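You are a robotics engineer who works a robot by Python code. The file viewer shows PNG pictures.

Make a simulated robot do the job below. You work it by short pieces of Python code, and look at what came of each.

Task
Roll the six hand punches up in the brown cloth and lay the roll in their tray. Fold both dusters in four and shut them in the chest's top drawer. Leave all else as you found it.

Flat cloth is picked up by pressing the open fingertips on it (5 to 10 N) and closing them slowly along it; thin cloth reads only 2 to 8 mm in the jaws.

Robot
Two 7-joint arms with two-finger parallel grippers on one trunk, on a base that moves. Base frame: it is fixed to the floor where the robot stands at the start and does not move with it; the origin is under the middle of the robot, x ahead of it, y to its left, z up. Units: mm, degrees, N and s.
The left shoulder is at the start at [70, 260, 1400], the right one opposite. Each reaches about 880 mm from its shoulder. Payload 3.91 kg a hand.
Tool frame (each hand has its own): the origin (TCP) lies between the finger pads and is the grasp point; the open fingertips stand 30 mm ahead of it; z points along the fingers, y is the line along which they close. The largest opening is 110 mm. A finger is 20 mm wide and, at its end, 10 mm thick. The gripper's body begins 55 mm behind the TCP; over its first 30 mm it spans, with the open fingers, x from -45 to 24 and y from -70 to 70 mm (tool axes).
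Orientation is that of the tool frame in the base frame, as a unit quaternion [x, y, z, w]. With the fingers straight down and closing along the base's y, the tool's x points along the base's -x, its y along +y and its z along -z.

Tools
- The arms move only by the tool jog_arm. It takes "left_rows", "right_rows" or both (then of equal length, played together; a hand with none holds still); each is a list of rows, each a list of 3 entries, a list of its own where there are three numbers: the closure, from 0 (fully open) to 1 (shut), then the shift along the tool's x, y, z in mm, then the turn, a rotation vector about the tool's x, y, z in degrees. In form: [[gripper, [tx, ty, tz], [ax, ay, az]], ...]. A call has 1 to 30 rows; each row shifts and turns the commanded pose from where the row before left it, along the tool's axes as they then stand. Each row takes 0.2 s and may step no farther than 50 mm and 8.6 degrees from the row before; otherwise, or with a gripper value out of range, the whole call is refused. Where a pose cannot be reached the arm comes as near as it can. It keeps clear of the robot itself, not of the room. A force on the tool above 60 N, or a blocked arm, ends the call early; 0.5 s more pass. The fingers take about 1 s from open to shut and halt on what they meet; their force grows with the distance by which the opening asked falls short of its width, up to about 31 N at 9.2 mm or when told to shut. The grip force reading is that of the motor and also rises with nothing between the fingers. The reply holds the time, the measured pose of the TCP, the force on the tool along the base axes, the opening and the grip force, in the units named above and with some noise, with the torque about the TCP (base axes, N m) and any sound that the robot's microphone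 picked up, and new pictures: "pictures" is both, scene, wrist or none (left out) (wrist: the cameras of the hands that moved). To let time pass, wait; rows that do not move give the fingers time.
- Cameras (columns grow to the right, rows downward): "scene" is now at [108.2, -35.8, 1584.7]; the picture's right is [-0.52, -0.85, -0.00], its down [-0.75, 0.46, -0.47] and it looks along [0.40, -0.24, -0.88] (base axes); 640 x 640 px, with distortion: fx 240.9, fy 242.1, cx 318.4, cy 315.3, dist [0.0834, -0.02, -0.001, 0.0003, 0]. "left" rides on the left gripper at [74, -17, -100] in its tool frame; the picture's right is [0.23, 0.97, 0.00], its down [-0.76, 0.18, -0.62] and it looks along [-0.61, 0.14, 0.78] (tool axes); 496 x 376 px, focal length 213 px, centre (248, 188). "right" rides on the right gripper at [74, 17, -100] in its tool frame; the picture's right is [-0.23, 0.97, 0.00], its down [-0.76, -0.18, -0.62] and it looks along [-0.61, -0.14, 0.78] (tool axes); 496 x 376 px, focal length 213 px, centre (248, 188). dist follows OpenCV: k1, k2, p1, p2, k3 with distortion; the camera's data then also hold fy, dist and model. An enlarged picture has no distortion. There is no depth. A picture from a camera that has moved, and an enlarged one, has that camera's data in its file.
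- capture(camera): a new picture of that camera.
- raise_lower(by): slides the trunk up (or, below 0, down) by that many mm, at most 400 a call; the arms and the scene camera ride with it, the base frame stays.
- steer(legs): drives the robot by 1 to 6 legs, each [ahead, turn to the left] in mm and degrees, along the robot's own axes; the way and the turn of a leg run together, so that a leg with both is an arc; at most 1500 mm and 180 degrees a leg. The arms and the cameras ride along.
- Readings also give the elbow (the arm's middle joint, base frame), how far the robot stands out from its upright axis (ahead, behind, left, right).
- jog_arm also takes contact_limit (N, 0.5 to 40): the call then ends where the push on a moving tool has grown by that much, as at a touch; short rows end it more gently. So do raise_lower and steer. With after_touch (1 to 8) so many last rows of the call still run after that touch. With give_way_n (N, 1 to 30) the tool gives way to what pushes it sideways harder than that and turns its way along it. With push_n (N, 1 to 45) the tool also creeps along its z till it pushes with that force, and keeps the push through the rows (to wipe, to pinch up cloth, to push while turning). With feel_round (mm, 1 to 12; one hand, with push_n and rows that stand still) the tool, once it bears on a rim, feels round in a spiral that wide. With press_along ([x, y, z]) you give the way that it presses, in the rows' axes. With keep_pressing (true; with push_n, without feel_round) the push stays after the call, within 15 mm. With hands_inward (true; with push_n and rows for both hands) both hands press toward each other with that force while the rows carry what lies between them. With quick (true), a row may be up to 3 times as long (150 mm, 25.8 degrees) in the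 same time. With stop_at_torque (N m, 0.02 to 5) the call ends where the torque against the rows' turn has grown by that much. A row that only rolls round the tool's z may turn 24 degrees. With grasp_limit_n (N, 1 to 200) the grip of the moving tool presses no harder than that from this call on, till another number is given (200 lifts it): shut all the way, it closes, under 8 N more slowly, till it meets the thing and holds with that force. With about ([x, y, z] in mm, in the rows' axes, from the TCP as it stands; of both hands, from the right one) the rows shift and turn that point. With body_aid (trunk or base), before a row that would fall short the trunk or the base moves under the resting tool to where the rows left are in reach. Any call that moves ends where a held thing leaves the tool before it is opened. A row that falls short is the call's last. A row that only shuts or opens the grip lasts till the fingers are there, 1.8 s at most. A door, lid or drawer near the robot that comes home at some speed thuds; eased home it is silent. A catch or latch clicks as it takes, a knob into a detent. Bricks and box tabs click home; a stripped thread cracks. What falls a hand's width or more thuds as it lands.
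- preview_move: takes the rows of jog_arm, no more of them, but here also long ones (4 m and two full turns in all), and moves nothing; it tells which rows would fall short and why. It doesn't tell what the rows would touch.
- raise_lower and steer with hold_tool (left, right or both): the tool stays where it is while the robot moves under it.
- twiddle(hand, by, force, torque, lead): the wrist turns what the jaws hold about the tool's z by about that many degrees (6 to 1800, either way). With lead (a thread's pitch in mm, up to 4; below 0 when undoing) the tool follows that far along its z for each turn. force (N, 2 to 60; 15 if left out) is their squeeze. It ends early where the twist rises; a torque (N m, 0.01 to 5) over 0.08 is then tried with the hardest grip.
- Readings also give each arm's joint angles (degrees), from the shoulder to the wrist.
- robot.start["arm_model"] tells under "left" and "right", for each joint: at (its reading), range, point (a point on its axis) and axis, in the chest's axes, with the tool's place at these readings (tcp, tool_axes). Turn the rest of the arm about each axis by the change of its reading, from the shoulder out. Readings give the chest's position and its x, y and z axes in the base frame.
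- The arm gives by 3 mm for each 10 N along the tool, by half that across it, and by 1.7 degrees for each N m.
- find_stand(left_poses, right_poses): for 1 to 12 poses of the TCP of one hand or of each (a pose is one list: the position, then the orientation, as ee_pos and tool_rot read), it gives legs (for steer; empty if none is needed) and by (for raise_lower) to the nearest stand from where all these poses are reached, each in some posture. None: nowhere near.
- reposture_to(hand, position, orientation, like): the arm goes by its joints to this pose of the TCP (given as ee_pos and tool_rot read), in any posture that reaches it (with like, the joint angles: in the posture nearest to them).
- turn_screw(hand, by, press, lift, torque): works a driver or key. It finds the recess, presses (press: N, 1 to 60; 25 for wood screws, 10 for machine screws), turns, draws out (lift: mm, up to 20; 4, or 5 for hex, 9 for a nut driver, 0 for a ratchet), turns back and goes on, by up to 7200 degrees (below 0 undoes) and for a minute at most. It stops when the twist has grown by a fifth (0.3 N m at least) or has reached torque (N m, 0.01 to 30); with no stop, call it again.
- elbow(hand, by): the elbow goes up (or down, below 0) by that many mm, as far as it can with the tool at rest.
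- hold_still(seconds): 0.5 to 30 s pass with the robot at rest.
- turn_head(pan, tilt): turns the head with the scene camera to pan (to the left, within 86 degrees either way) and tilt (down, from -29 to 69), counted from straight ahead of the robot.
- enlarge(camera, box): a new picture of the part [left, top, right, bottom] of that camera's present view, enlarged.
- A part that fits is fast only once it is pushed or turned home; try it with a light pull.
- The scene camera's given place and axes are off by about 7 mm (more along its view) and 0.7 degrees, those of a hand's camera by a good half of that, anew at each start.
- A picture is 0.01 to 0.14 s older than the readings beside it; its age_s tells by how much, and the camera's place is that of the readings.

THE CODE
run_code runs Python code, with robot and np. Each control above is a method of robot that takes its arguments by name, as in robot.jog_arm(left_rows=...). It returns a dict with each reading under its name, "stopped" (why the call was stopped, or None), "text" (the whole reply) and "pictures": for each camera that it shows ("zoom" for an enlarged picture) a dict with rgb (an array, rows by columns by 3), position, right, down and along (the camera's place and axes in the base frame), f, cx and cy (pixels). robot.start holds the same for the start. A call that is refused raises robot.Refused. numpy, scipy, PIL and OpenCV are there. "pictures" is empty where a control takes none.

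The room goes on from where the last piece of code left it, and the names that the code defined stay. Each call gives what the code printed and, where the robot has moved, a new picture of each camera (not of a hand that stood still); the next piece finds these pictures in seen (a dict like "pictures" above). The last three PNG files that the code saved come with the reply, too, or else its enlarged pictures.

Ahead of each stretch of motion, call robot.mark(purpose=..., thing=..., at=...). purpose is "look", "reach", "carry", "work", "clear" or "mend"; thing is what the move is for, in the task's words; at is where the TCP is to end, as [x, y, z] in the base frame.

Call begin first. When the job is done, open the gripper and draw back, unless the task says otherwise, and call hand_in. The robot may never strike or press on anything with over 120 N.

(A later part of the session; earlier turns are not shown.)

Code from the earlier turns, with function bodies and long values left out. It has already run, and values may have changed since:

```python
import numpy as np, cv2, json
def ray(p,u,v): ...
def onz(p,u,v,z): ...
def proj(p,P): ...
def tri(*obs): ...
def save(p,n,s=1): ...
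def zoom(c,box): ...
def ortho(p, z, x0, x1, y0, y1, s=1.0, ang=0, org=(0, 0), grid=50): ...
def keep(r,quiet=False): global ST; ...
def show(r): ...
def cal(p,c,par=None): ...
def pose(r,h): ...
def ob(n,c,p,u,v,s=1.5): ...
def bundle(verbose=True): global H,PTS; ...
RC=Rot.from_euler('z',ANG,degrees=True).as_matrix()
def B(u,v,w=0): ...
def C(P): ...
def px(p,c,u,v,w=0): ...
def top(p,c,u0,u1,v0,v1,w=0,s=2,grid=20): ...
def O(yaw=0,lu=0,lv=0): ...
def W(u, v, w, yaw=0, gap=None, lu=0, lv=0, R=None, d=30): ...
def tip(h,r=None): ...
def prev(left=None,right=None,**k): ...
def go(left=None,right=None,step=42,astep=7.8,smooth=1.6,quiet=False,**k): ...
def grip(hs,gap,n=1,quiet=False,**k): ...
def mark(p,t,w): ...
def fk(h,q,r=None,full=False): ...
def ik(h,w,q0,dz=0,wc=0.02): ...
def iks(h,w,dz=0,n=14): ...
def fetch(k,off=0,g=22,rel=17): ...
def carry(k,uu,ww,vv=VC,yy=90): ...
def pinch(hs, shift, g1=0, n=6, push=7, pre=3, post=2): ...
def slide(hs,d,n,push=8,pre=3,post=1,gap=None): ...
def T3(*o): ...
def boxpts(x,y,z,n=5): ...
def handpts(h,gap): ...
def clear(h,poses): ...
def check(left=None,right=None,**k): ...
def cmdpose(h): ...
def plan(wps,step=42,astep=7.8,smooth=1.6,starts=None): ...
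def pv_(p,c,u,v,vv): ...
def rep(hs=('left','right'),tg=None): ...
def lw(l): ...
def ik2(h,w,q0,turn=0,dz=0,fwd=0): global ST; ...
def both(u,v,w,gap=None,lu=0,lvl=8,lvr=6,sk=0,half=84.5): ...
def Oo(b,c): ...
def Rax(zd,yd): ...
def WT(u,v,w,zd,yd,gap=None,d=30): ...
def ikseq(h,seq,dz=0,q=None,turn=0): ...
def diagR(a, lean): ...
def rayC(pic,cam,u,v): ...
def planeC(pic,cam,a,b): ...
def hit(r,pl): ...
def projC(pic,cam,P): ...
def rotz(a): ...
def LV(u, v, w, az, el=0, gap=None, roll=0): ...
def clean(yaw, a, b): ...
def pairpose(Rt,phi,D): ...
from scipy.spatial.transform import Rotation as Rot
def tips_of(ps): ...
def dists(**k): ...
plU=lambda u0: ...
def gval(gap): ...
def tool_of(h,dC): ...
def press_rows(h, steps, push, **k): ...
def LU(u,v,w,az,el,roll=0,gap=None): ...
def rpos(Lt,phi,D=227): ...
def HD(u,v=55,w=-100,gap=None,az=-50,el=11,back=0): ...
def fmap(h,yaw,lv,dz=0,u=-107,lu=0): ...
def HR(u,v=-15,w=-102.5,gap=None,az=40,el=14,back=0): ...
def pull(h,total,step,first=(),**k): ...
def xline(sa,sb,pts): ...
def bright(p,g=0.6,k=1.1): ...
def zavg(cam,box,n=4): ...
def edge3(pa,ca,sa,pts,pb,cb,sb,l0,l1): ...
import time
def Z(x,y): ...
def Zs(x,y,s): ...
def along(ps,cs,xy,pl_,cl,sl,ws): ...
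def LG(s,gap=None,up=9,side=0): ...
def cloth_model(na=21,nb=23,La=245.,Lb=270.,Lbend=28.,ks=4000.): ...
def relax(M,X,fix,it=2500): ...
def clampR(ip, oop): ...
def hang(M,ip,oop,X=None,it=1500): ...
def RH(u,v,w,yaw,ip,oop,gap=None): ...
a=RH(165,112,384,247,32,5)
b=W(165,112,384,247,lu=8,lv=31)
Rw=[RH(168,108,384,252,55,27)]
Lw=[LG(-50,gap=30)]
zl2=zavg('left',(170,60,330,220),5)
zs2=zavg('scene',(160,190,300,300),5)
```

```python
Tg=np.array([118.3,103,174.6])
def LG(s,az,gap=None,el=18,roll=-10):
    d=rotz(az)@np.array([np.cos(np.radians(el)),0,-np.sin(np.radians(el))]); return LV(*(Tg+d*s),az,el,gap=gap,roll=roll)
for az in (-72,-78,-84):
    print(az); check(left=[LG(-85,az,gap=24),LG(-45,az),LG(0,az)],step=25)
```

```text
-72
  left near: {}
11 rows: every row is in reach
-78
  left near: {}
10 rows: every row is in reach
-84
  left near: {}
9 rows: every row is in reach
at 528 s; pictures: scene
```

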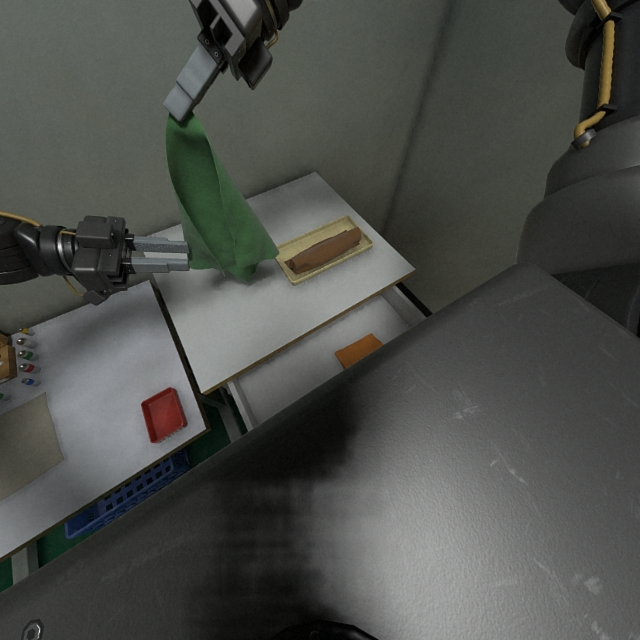

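```python
Lw=[LV(112,186,203,-85,18,gap=24,roll=-6),LG(-62,-73,gap=23),LG(-35,-73),LG(0,-73)]
check(left=Lw,step=18,astep=6)
mark('reach','green duster',Lw[-1])
go(left=Lw,step=18,astep=6,smooth=1.0)
time.sleep(1.0)
zl2=zavg('left',(190,100,320,220),5); zs2=zavg('scene',(190,220,280,300),5)
save(bright(zl2,0.55,1.25),'a.png',1.5); save(bright(zs2,0.6,1.2),'b.png',1.2)
```

```text
left near: {}
12 rows: every row is in reach
t 531.3 stopped: None []
  left tip [118.1 103.1 174.8]  err [-0.2  0.1  0.3] F [-0.4  0.5  0. ] gap 22.2 gf 0.1 elb [ 73. 611. 284.] q [ 80.  30. -96. 127. -10. -27.  93.]
at 532 s; pictures: scene, left, a.png, b.png
```

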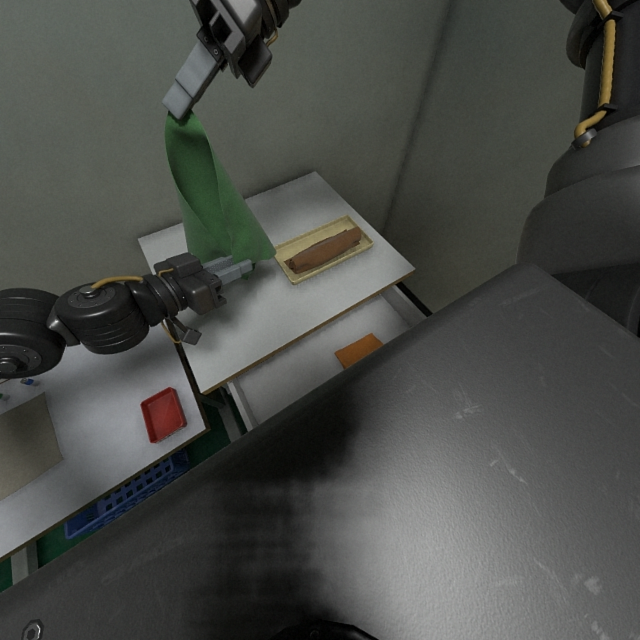

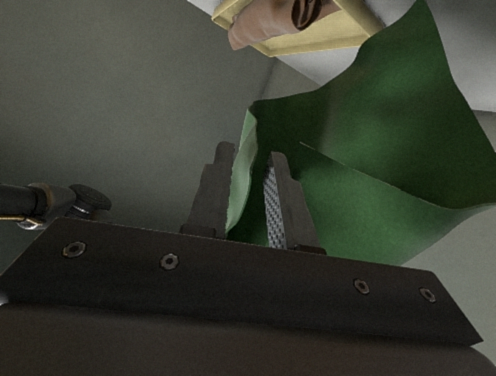

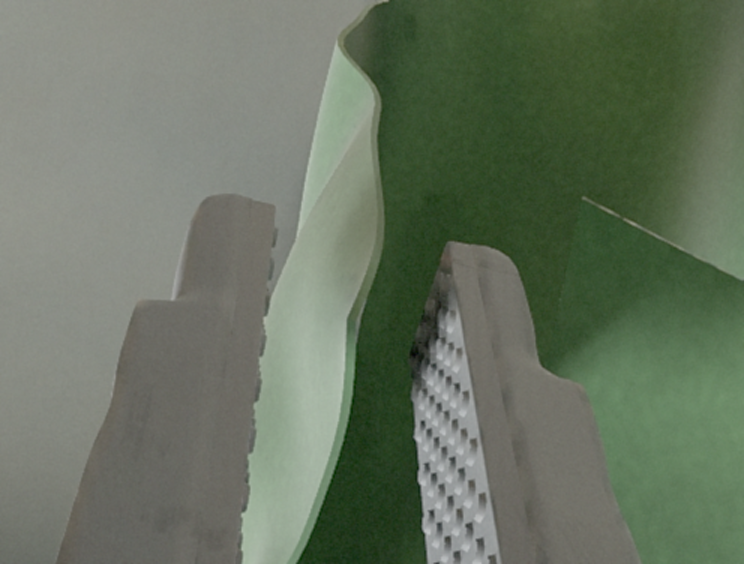

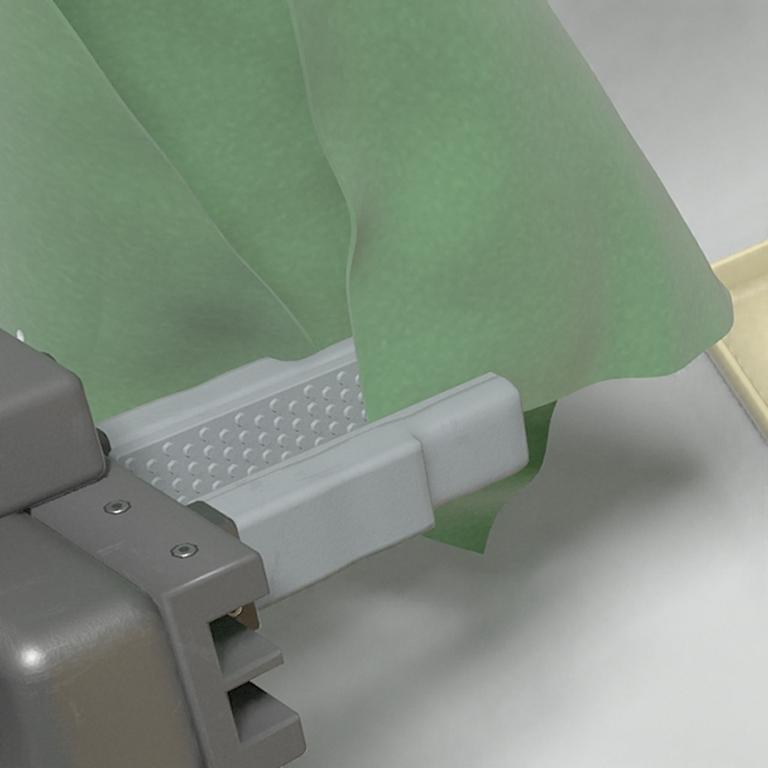

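```python
P,R=pose(ST,'left'); t=tip('left'); Rc=RC.T@R
for xy in ((366,415),(357,340),(560,400)):
    Q=hit(rayC(zs2,'scene',*Zs(*xy,1.2)),(t+Rc[:,1]*1,Rc[:,1])); print(xy,(Rc.T@(Q-t)).round(1))
o,d=rayC(zl2,'left',*Zs(353,320,1.5)); ot=Rc.T@(o-t); dt=Rc.T@d
for x in (4,7,10,13): print((ot+dt*(x-ot[0])/dt[0]).round(1))
```

```text
(366, 415) [ -4.3   1.  -25.8]
(357, 340) [-21.4   1.  -24.6]
(560, 400) [12.3  1.  25. ]
[  4.    0.  -18.2]
[  7.   -0.8 -23. ]
[ 10.   -1.5 -27.8]
[ 13.   -2.3 -32.6]
at 532 s; pictures: none, as the robot has not moved
```

```python
mark('reach','green duster',Lw[-1])
grip(['left'],0)
def exitpts(p,depth):
    P,R=p[0],p[1]; Rc=RC.T@R; t=C(P+30*R[:,2]); return t-10*Rc[:,0]-depth*Rc[:,2], t-10*Rc[:,0]
def edged(Lw,Rw,**k):
    rows,poses=plan({'left':Lw,'right':Rw},**k); out=[]
    for a,b in zip(poses['left'],poses['right']):
        ea,ta=exitpts(a,24); eb,tb=exitpts(b,18); out.append((np.linalg.norm(ea-eb),np.linalg.norm(ta-tb)))
    return np.array(out).round().T
Lw=[LV(150,140,188,-82,25,roll=-5),LV(205,200,222,-90,42),LV(270,252,262,-90,62),LV(318,267,275,-90,76)]
Rw=[RH(185,88,383,200,35,10),RH(222,72,376,150,20,0),RH(275,60,332,110,0,0),W(318,57,275,90,lv=12)]
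print(edged(Lw,Rw,astep=7)); check(left=Lw,right=Rw,astep=7)
```

```text
t 532.7 stopped: None []
  left tip [118.3 103.2 174.5]  F [-0.5  0.5  0.1] gap 2.0 gf 31.4 elb [ 73. 611. 284.] q [ 80.  30. -96. 127. -10. -27.  93.]
[[203. 202. 201. 200. 200. 200. 200. 201. 200. 198. 196. 195. 194. 194. 194. 194. 192. 190. 189. 189. 190. 192. 194. 194. 195. 199. 200.]
 [196. 194. 192. 191. 190. 189. 189. 188. 187. 185. 184. 183. 182. 183. 183. 184. 182. 180. 179. 179. 180. 183. 184. 184. 186. 189. 191.]]
  left near: {}
  right near: {}
27 rows: every row is in reach
at 533 s; pictures: scene, left
```

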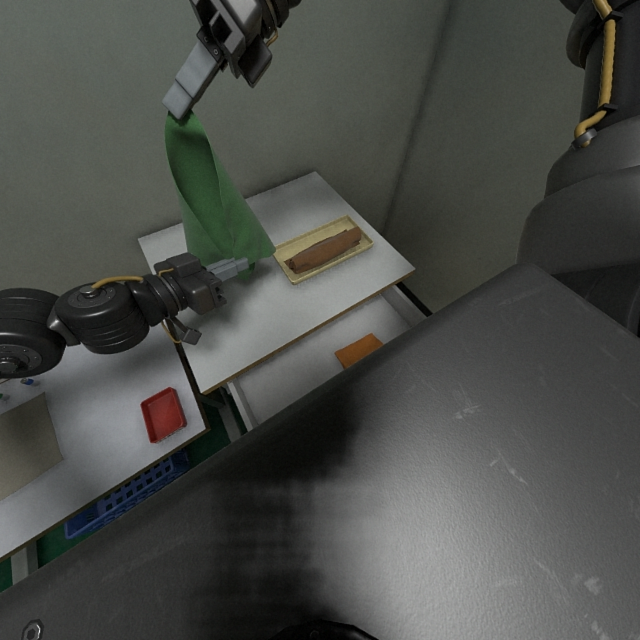

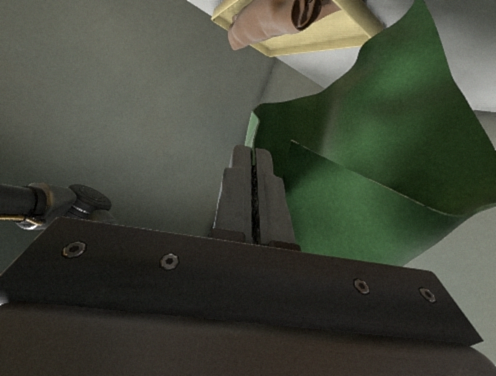

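```python
mark('carry','green duster',Lw[-1])
go(left=Lw,right=Rw,astep=7)
time.sleep(2.5)
zs2=zavg('scene',(90,60,330,300),4); pl=robot.capture(camera='left')['pictures']['left']; pr=robot.capture(camera='right')['pictures']['right']
save(bright(zs2,0.6,1.2),'a.png',1.3); save(bright(pl,0.7,1.1),'b.png',1.5); save(bright(pr,0.7,1.0),'c.png',1.5)
```

```text
t 539.1 stopped: None []
  left tip [317.5 267.1 275.2]  err [-0.6  0.1  0.2] F [ 0.1  0.3 -0.8] gap 2.0 gf 30.8 elb [ 62. 432. 544.] q [ 124.    1. -131.   56.  -58.   57.   64.]
  right tip [318.   58.2 275.5]  err [0.2 1.3 0.5] F [ 0.5 -0.3 -0.6] gap 2.0 gf 31.1 elb [ 64. -65. 534.] q [ 122.    2. -131.   50.  -70.   58.   48.]
at 542 s; pictures: scene, right, left, a.png, b.png, c.png
```

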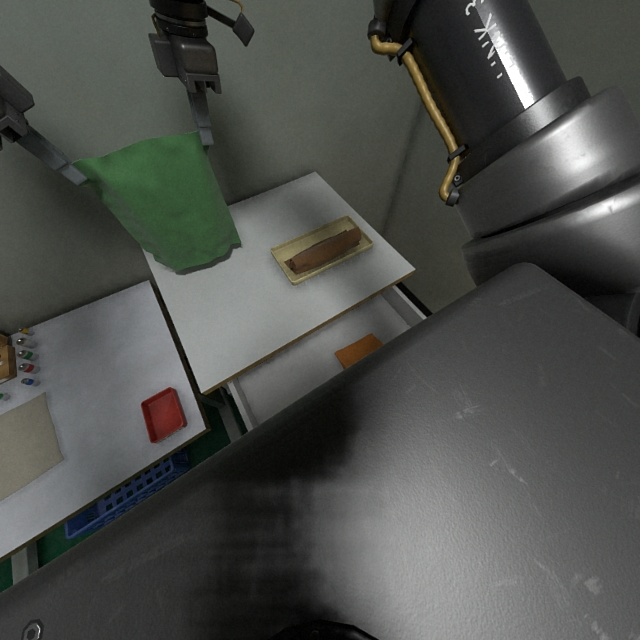

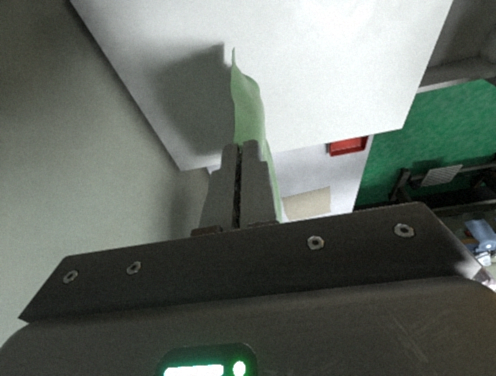

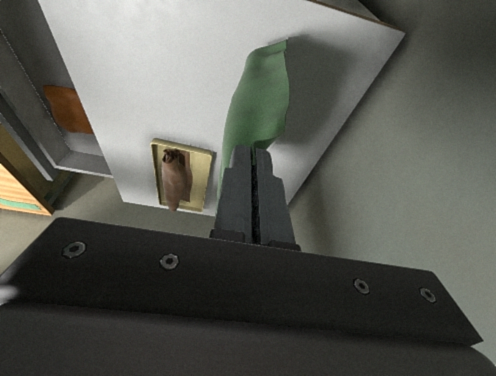

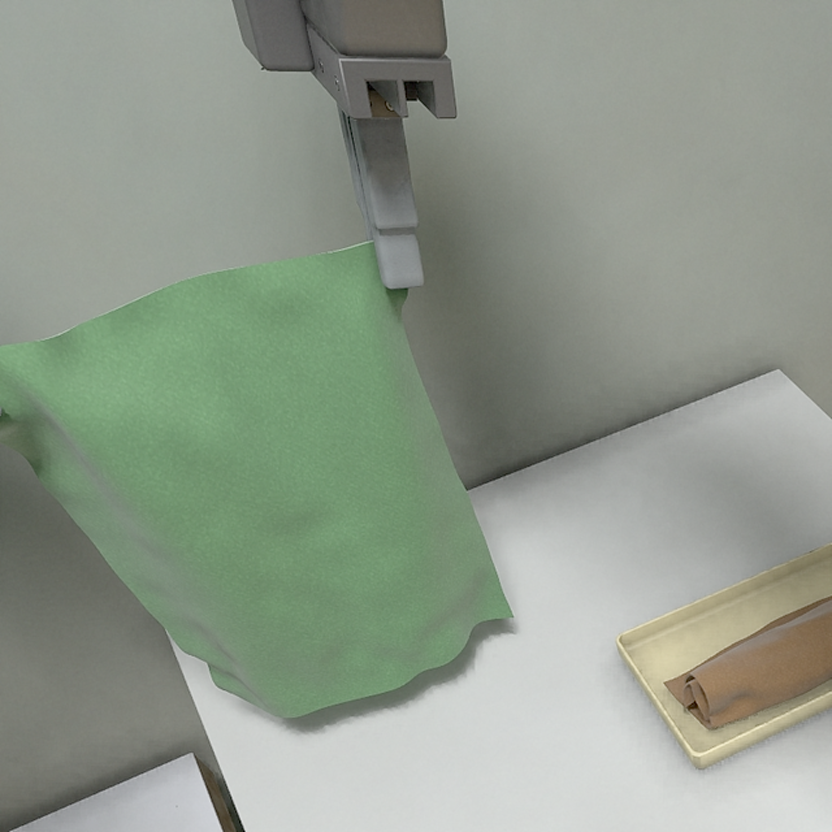

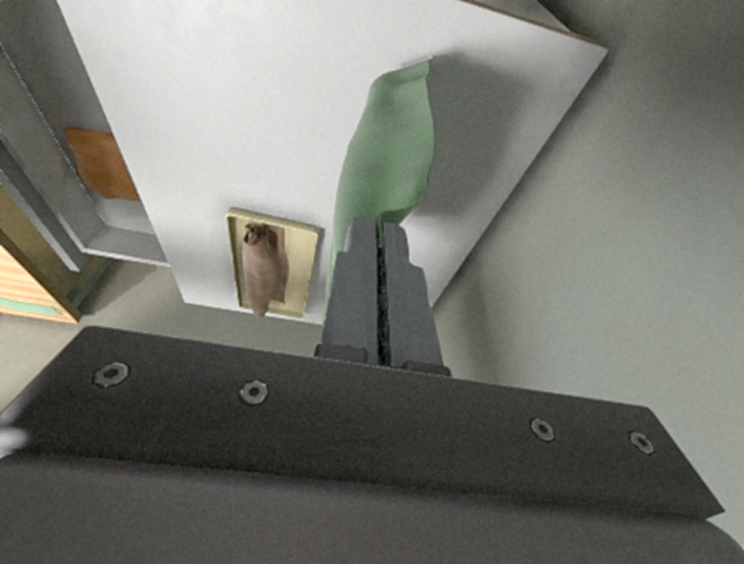

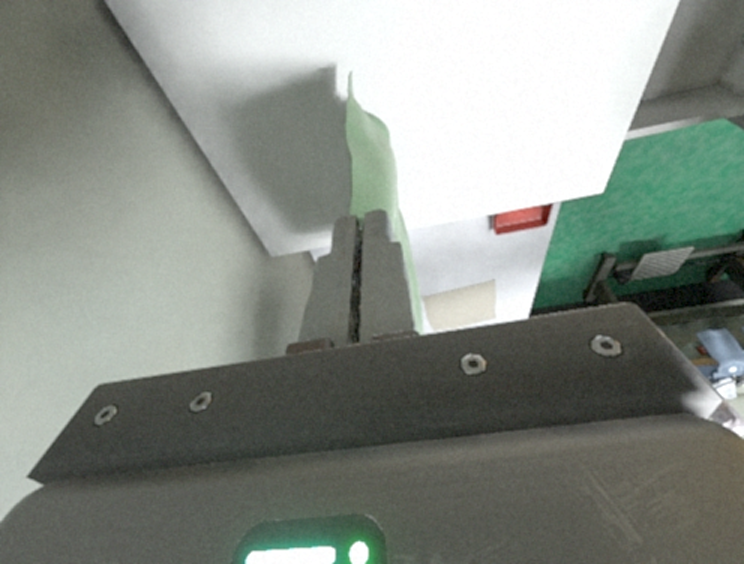

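```python
zs3=zavg('scene',(50,100,250,300),4); zl=zavg('left',(200,20,320,160),5); zr=zavg('right',(200,30,320,230),4)
save(bright(zs3,0.6,1.2),'a.png',1.3); save(bright(zl,0.7,1.1),'b.png',1.6); save(bright(zr,0.9,1.0),'c.png',1.6)
print('lower right',T3(('scene',zs2,*Zs(513,617,1.3)),('right',pr,*Zs(351,71,1.5))))
print('lower left',T3(('scene',zs2,*Zs(209,665,1.3)),('left',pl,*Zs(433,57,1.5))))
print('belly',T3(('scene',zs2,*Zs(288,718,1.3)),('left',pl,*Zs(372,85,1.5))))
```

```text
lower right (array([326.1,  65.3,  28.5]), [0.3, 0.3])
lower left (array([356.3, 275.8,  65.5]), [6.0, 6.0])
belly (array([308.9, 241.6,  43. ]), [1.5, 1.5])
at 542 s; pictures: a.png, b.png, c.png
```

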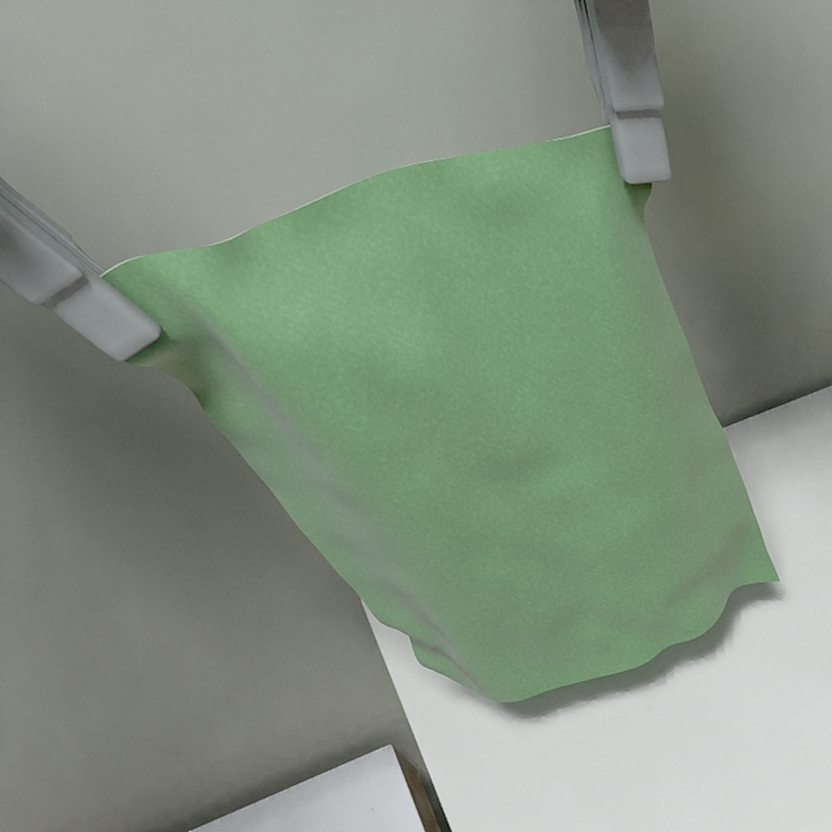

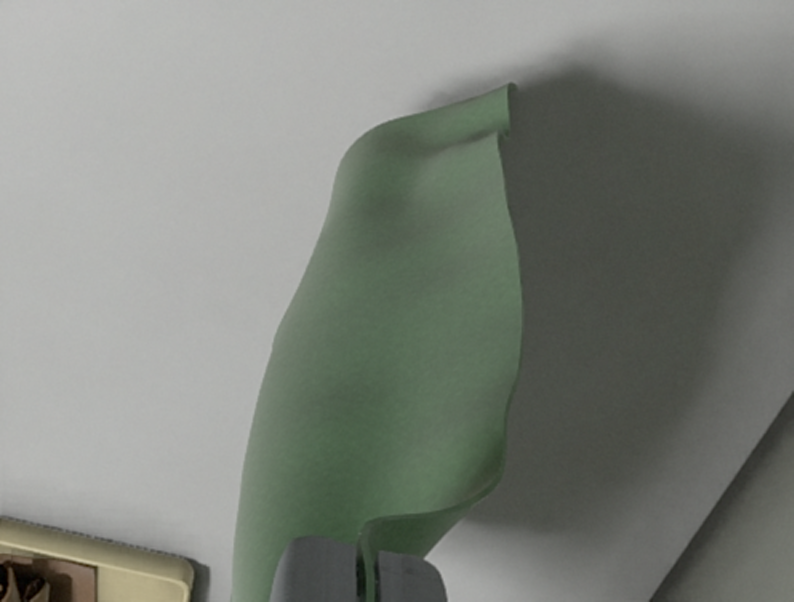

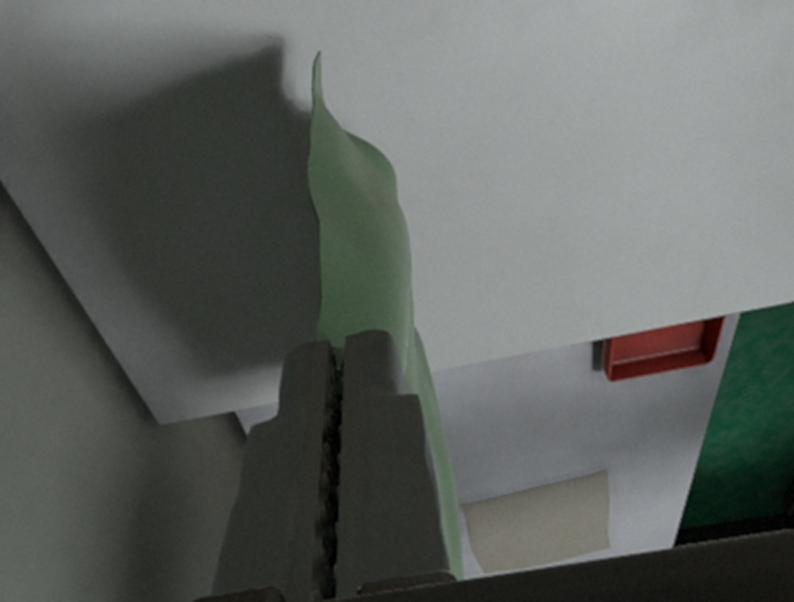

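```python
pts=[(101,274),(120,263),(145,255),(185,249),(220,242),(260,225),(310,202),(360,180),(400,167),(440,158),(500,148),(550,140),(580,132),(610,126)]
Q=np.array([hit(rayC(zs3,'scene',*Zs(*p,1.3)),(np.array([318,0,0.]),np.array([1.,0,0]))) for p in pts]); print(Q[:,1:].round().T, np.linalg.norm(np.diff(Q,axis=0),axis=1).sum())
for nm,p in (('L tip in',(160,335)),('L tip out',(122,361)),('L side',(137,357)),('L side2',(160,366)),('R tip in',(622,183)),('R tip out',(670,180)),('R side',(651,184)),('R side2',(646,215))):
    print(nm,hit(rayC(zs3,'scene',*Zs(*p,1.3)),(np.array([318 if 'side' in nm else 307,0,0.]),np.array([1.,0,0]))).round())
for h,dp in (('left',24),('right',18)): print(h,[x.round() for x in exitpts(cmdpose(h),dp)])
```

```text
[[262. 254. 245. 232. 220. 204. 184. 163. 147. 132. 109.  89.  76.  63.]
 [299. 301. 301. 299. 298. 299. 302. 304. 304. 303. 301. 298. 298. 297.]] 199.63686356948574
L tip in [307. 258. 279.]
L tip out [307. 275. 275.]
L side [318. 272. 269.]
L side2 [318. 268. 263.]
R tip in [307.  69. 280.]
R tip out [307.  49. 276.]
R side [318.  55. 271.]
R side2 [318.  62. 260.]
left [array([317., 263., 301.]), array([317., 257., 278.])]
right [array([318.,  64., 295.]), array([318.,  68., 278.])]
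at 542 s; pictures: none, as the robot has not moved
```

```python
Lw=[LV(318,273,273,-90,89.9)]; Rw=[W(318,53.5,276,90,lv=3)]
print(edged(Lw,Rw,astep=4)); check(left=Lw,right=Rw,astep=4)
mark('work','green duster',Lw[-1])
go(left=Lw,right=Rw,astep=4)
time.sleep(2)
zs3=zavg('scene',(50,100,250,300),4); zl=zavg('left',(190,30,310,230),4); zr=zavg('right',(190,40,310,230),4)
save(bright(zs3,0.6,1.2),'a.png',1.3); save(bright(zl,0.7,1.1),'b.png',1.6); save(bright(zr,0.9,1.0),'c.png',1.6)
```

```text
[[199. 199. 200. 200. 200. 201.]
 [190. 192. 194. 197. 199. 200.]]
  left near: {}
  right near: {}
6 rows: every row is in reach
t 543.2 stopped: None []
  left tip [316.5 272.1 272.7]  err [-1.4 -0.4 -0.3] F [ 0.   0.5 -0.5] gap 2.0 gf 30.9 elb [ 56. 352. 531.] q [ 124.  -12. -146.   45.  -66.   67.   55.]
  right tip [318.9  53.  276. ]  err [ 0.8 -0.7  0. ] F [ 0.1 -0.3  0.2] gap 2.0 gf 30.4 elb [ 60. -22. 535.] q [ 123.   -5. -141.   46.  -72.   62.   47.]
at 545 s; pictures: scene, right, left, a.png, b.png, c.png
```

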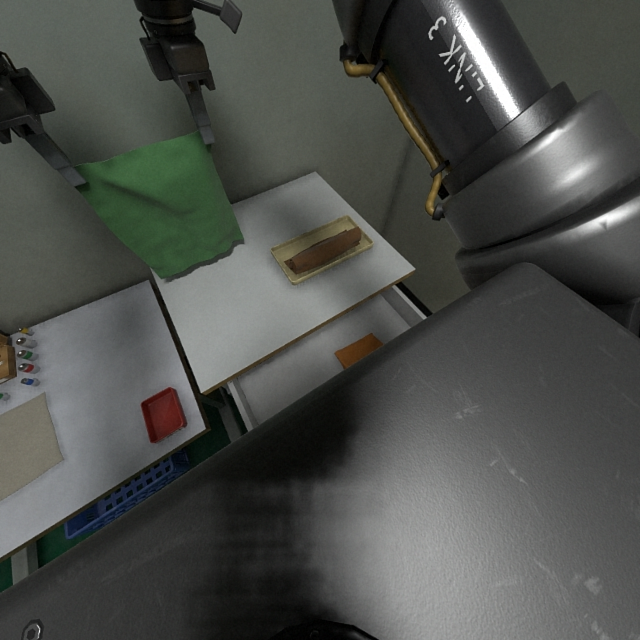

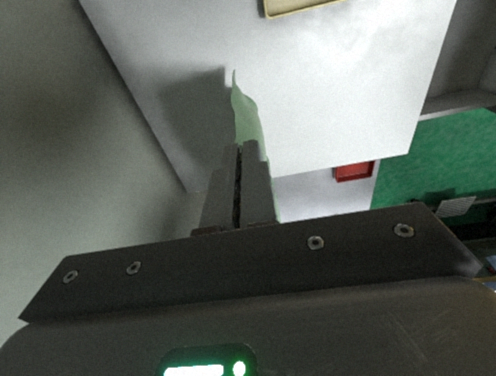

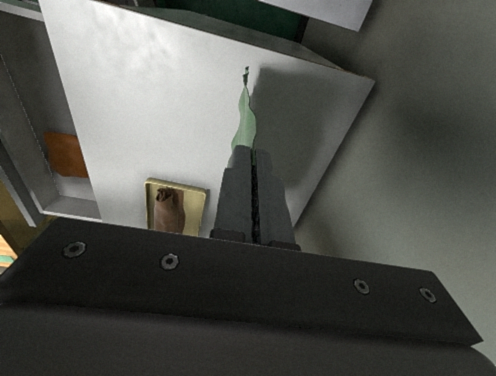

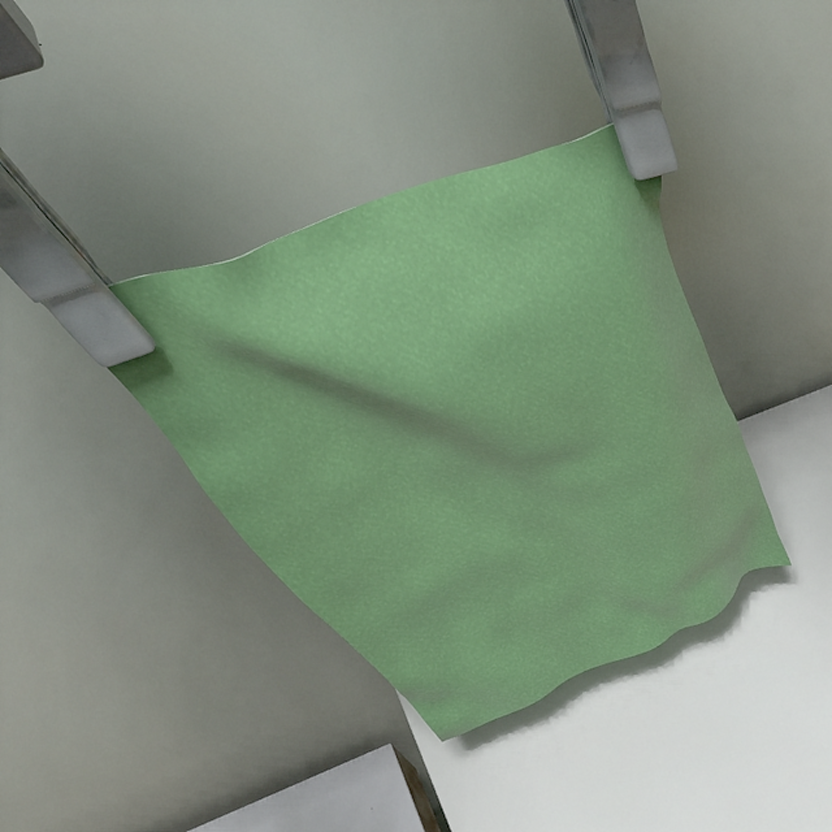

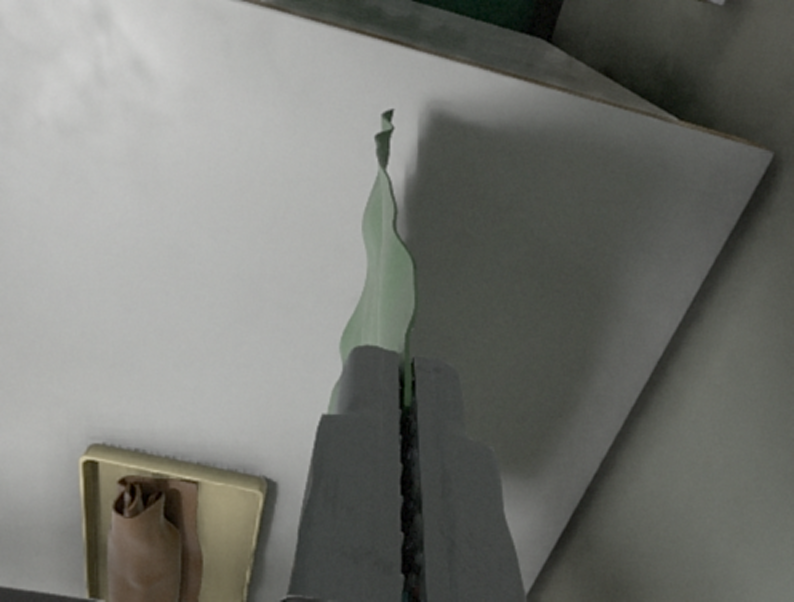

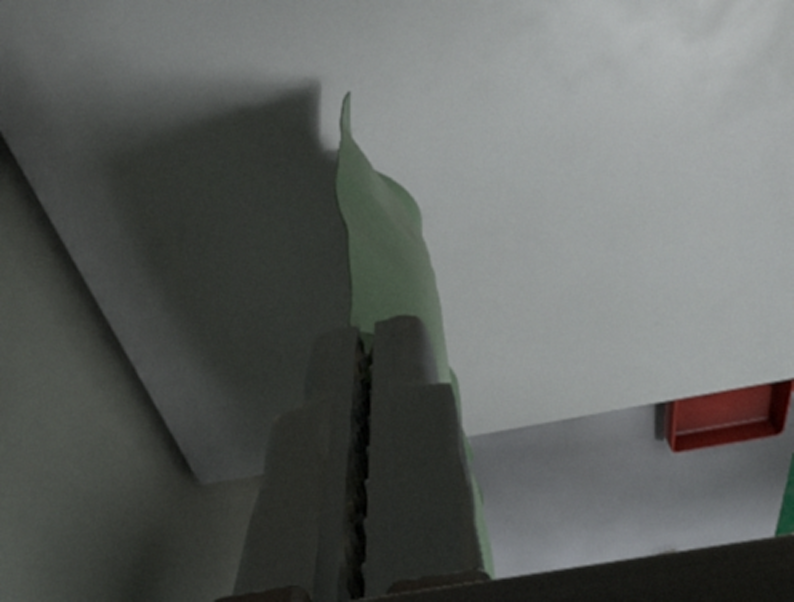

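```python
print('lower right',T3(('scene',zs3,*Zs(791,565,1.3)),('right',zr,*Zs(349,92,1.6))))
print('lower left',T3(('scene',zs3,*Zs(443,741,1.3)),('left',zl,*Zs(393,109,1.6))))
for p in ((791,565),(443,741)): print(hit(rayC(zs3,'scene',*Zs(*p,1.3)),(np.array([321,0,0.]),np.array([1.,0,0]))).round())
def both(u,w,lu=0,dv=0,gl=None,dw=3):
    return W(u,273+dv,w,-90,gl,lu=lu),W(u,53.5+dv,w+dw,90,gl,lu=lu,lv=3)
a=both(318,273)[0]; print(np.degrees(Rot.from_matrix(a[1].T@Lw[-1][1]).magnitude()))
for path in ([(290,250,0,-3),(205,185,0,-6),(122,122,0,-6)],[(300,250,0,-3),(215,185,0,-6),(130,122,0,-6)]):
    ws=[both(*p) for p in path]; check(left=[w[0] for w in ws],right=[w[1] for w in ws],step=22)
```

```text
lower right (array([334.9,  53.1,  27.3]), [0.6, 0.6])
lower left (array([311.5, 285.7,  31.2]), [0.3, 0.3])
[321.  55.  40.]
[321. 288.  22.]
0.0999999999999973
  left near: {}
  right near: {}
13 rows: every row is in reach
  left near: {}
  right near: {}
13 rows: every row is in reach
at 545 s; pictures: scene
```

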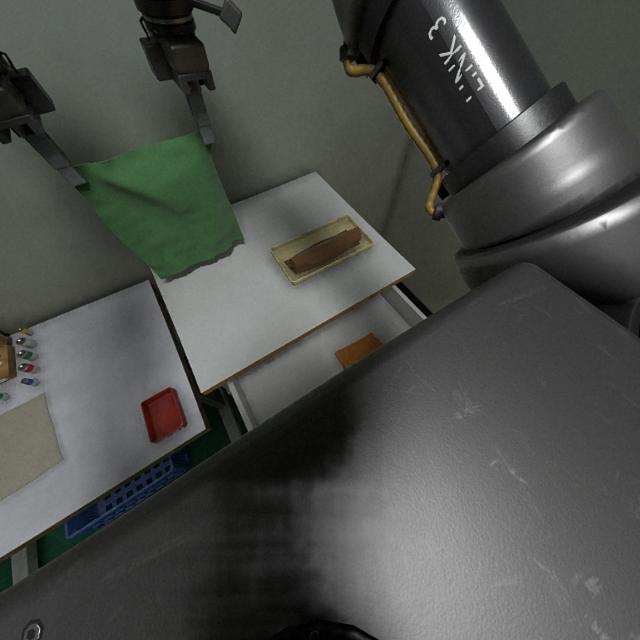

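```python
ws=[both(*p) for p in [(283,250,0,-3),(198,185,0,-6),(116,122,0,-6)]]
Lw=[w[0] for w in ws]; Rw=[w[1] for w in ws]
check(left=Lw,right=Rw,step=22)
mark('work','green duster',Lw[-1])
go(left=Lw,right=Rw,step=22)
time.sleep(1.5)
zs3=zavg('scene',(120,190,300,370),4); pl=zavg('left',(200,0,496,224),4); pr=zavg('right',(0,0,296,224),4)
save(bright(zs3,0.6,1.2),'a.png',1.3); save(bright(pl,0.7,1.1),'b.png',1.6); save(bright(pr,0.9,1.0),'c.png',1.6)
```

```text
left near: {}
  right near: {}
14 rows: every row is in reach
t 548.3 stopped: None []
  left tip [115.8 268.4 121.9]  err [-0.1  1.3 -0.1] F [-0.3  0.1 -0.5] gap 2.0 gf 30.8 elb [ 84. 492. 497.] q [ 115.   11. -110.  114.  -66.   16.  102.]
  right tip [115.6  46.2 125.6]  err [-0.4 -1.3  0.6] F [ 0.1 -0.6  0. ] gap 2.0 gf 31.2 elb [  62. -189.  496.] q [ 116.   22. -112.  119.  -65.   15.   96.]
at 549 s; pictures: scene, right, left, a.png, b.png, c.png
```

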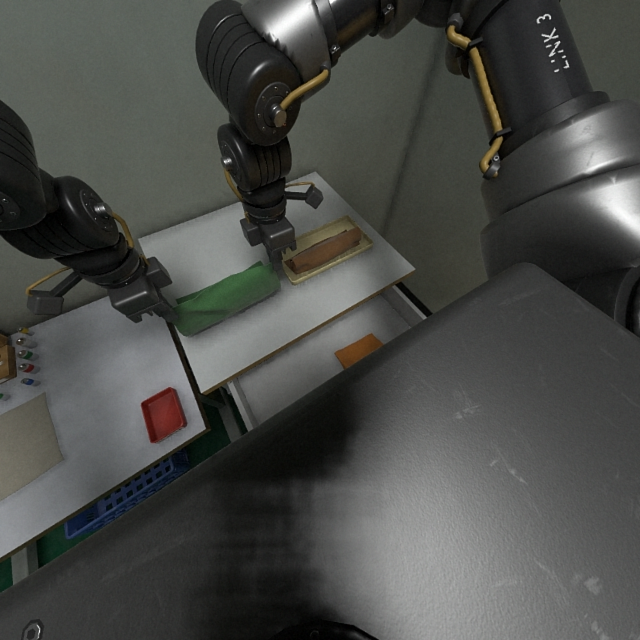

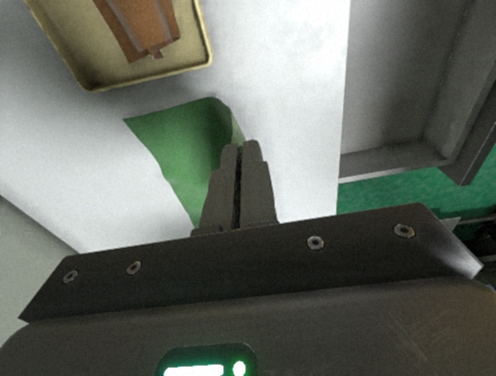

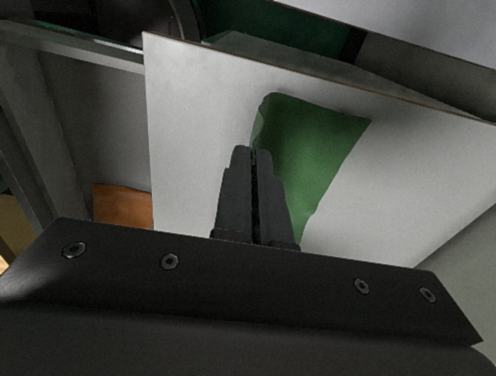

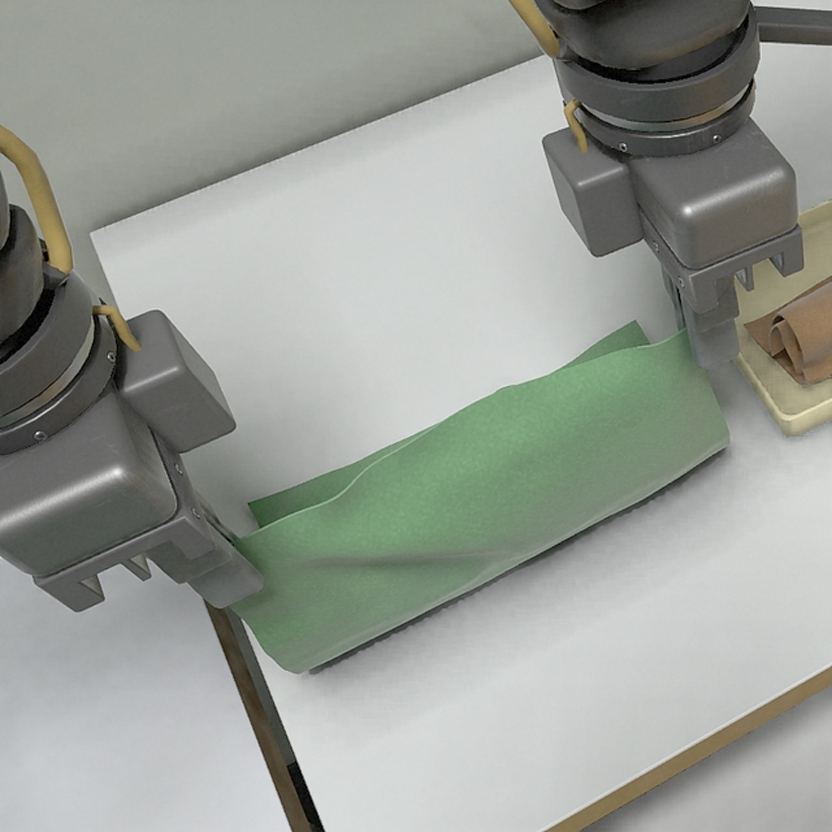

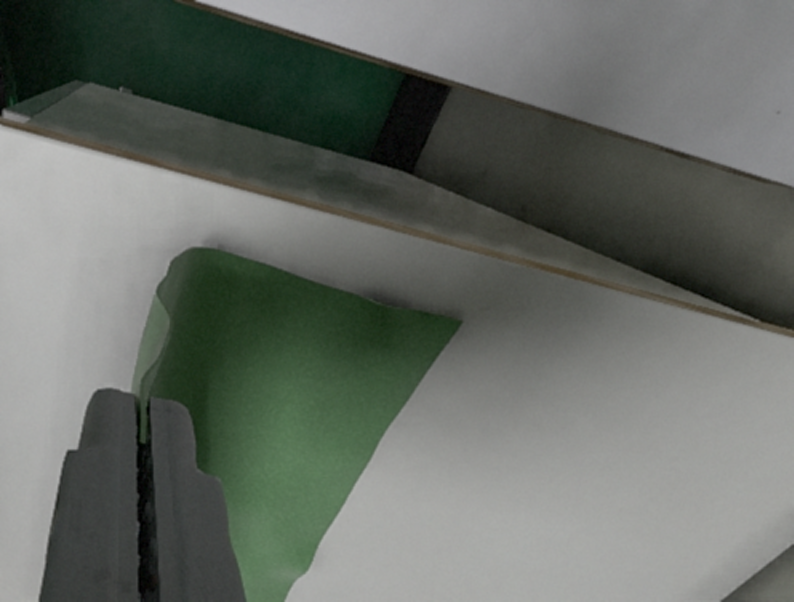

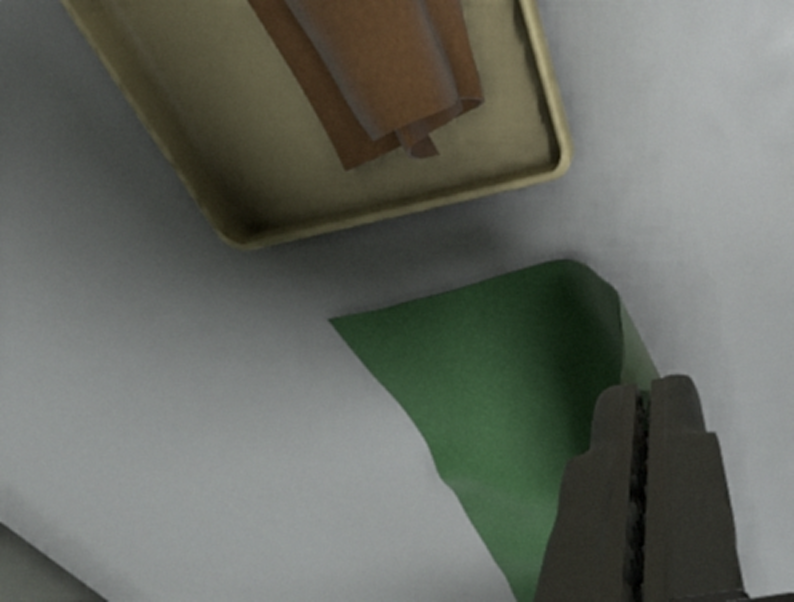

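```python
print('LL',px(pl,'left',*Zs(462,321,1.6),0).round(1),px(zs3,'scene',*Zs(248,503,1.3),0).round(1),T3(('left',pl,*Zs(462,321,1.6)),('scene',zs3,*Zs(248,503,1.3))))
print('LR',px(pr,'right',*Zs(328,319,1.6),0).round(1),px(zs3,'scene',*Zs(637,320,1.3),0).round(1),T3(('right',pr,*Zs(328,319,1.6)),('scene',zs3,*Zs(637,320,1.3))))
print('left side',[px(pl,'left',*Zs(*p,1.6),0).round() for p in ((400,308),(300,275),(230,251))])
print('right side',[px(pr,'right',*Zs(*p,1.6),0).round() for p in ((400,304),(480,280),(550,262))])
print('far edge',[px(pl,'left',*Zs(*p,1.6),0).round() for p in ((390,425),(318,550))],[px(pr,'right',*Zs(*p,1.6),0).round() for p in ((410,415),(480,540))])
```

```text
LL [261.2 283.2   0. ] [263.8 283.3   0. ] (array([261.2, 283.1,   1.7]), [0.9, 0.9])
LR [265.9  40.7   0. ] [265.1  41.8   0. ] (array([267.5,  41.4,  -2.4]), [0.1, 0.1])
left side [array([232., 282.,   0.]), array([184., 285.,   0.]), array([153., 288.,   0.])]
right side [array([231.,  42.,   0.]), array([192.,  40.,   0.]), array([161.,  40.,   0.])]
far edge [array([257., 228.,   0.]), array([258., 142.,   0.])] [array([256.,  95.,   0.]), array([261., 186.,   0.])]
at 549 s; pictures: none, as the robot has not moved
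```

```python
def both2(u,w,lu,du,dv,g=None):
    return W(u,273+dv,w,-90,g,lu=lu),W(u+du,53.5+dv-0.5,w+1,90,g,lu=lu,lv=3)
ws=[both2(153,92,-10,3,-5),both2(193,54,-24,6,-4),both2(221,24,-34,9,-3.5),both2(231,11,-38,10,-3.5)]
Lw=[w[0] for w in ws]; Rw=[w[1] for w in ws]
print(edged(Lw,Rw,step=16,astep=5)); check(left=Lw,right=Rw,step=16,astep=5)
mark('work','green duster',Lw[-1])
go(left=Lw,right=Rw,step=16,astep=5)
time.sleep(1)
zs3=zavg('scene',(130,200,310,380),4); pl=zavg('left',(80,60,376,284),4); pr=zavg('right',(120,60,416,284),4)
save(bright(zs3,0.6,1.2),'a.png',1.3); save(bright(pl,0.7,1.1),'b.png',1.6); save(bright(pr,0.7,1.1),'c.png',1.6)
```

```text
[[203. 202. 202. 201. 201. 201. 201. 201. 201. 201. 201. 201. 201. 201.]
 [202. 202. 201. 200. 200. 200. 200. 200. 200. 200. 200. 200. 200. 200.]]
  left near: {('fin', 'top'): (7, 14)}
  right near: {('fin', 'top'): (8, 14), ('fin', 'tray'): (28, 14)}
14 rows: left hand would fall short: row 11, 12, 13, 14 (row 11: joint 3 at its end (1 is at the shoulder); short by 9.0 mm and 2.0 degrees; the last pose is in reach with the trunk moved by 50.0 mm; with body_aid the robot looks for a place from which the rows are in reach)
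right hand would fall short: row 11, 12, 13, 14 (row 11: joint 3 at its end (1 is at the shoulder); short by 8.0 mm and 1.0 degrees; the last pose is in reach with the trunk moved by 50.0 mm; with body_aid the robot looks for a place from which the rows are in reach)
t 551.5 stopped: None [('left hand out of reach, approached as far as the arm can', 'row 11 (row 11: joint 3 at its end (1 is at the shoulder); short by 9.0 mm and 2.0 degrees)'), ('right hand out of reach, approached as far as the arm can', 'row 11 (row 11: joint 3 at its end (1 is at the shoulder); short by 8.0 mm and 1.0 degrees)')]
  left tip [207.8 268.5  39.1]  err [-27.2  -1.   30.7] F [-0.1  0.2 -0.2] gap 2.0 gf 31.8 elb [101. 343. 376.] q [  98.  -13. -146.   45.  -72.   70.   50.]
  right tip [215.6  50.6  38.1]  err [-29.2   1.2  28.6] F [0.9 1.1 0. ] gap 2.0 gf 30.9 elb [105. -14. 380.] q [  99.   -7. -147.   47.  -70.   69.   47.]
at 552 s; pictures: scene, right, left, a.png, b.png, c.png
```

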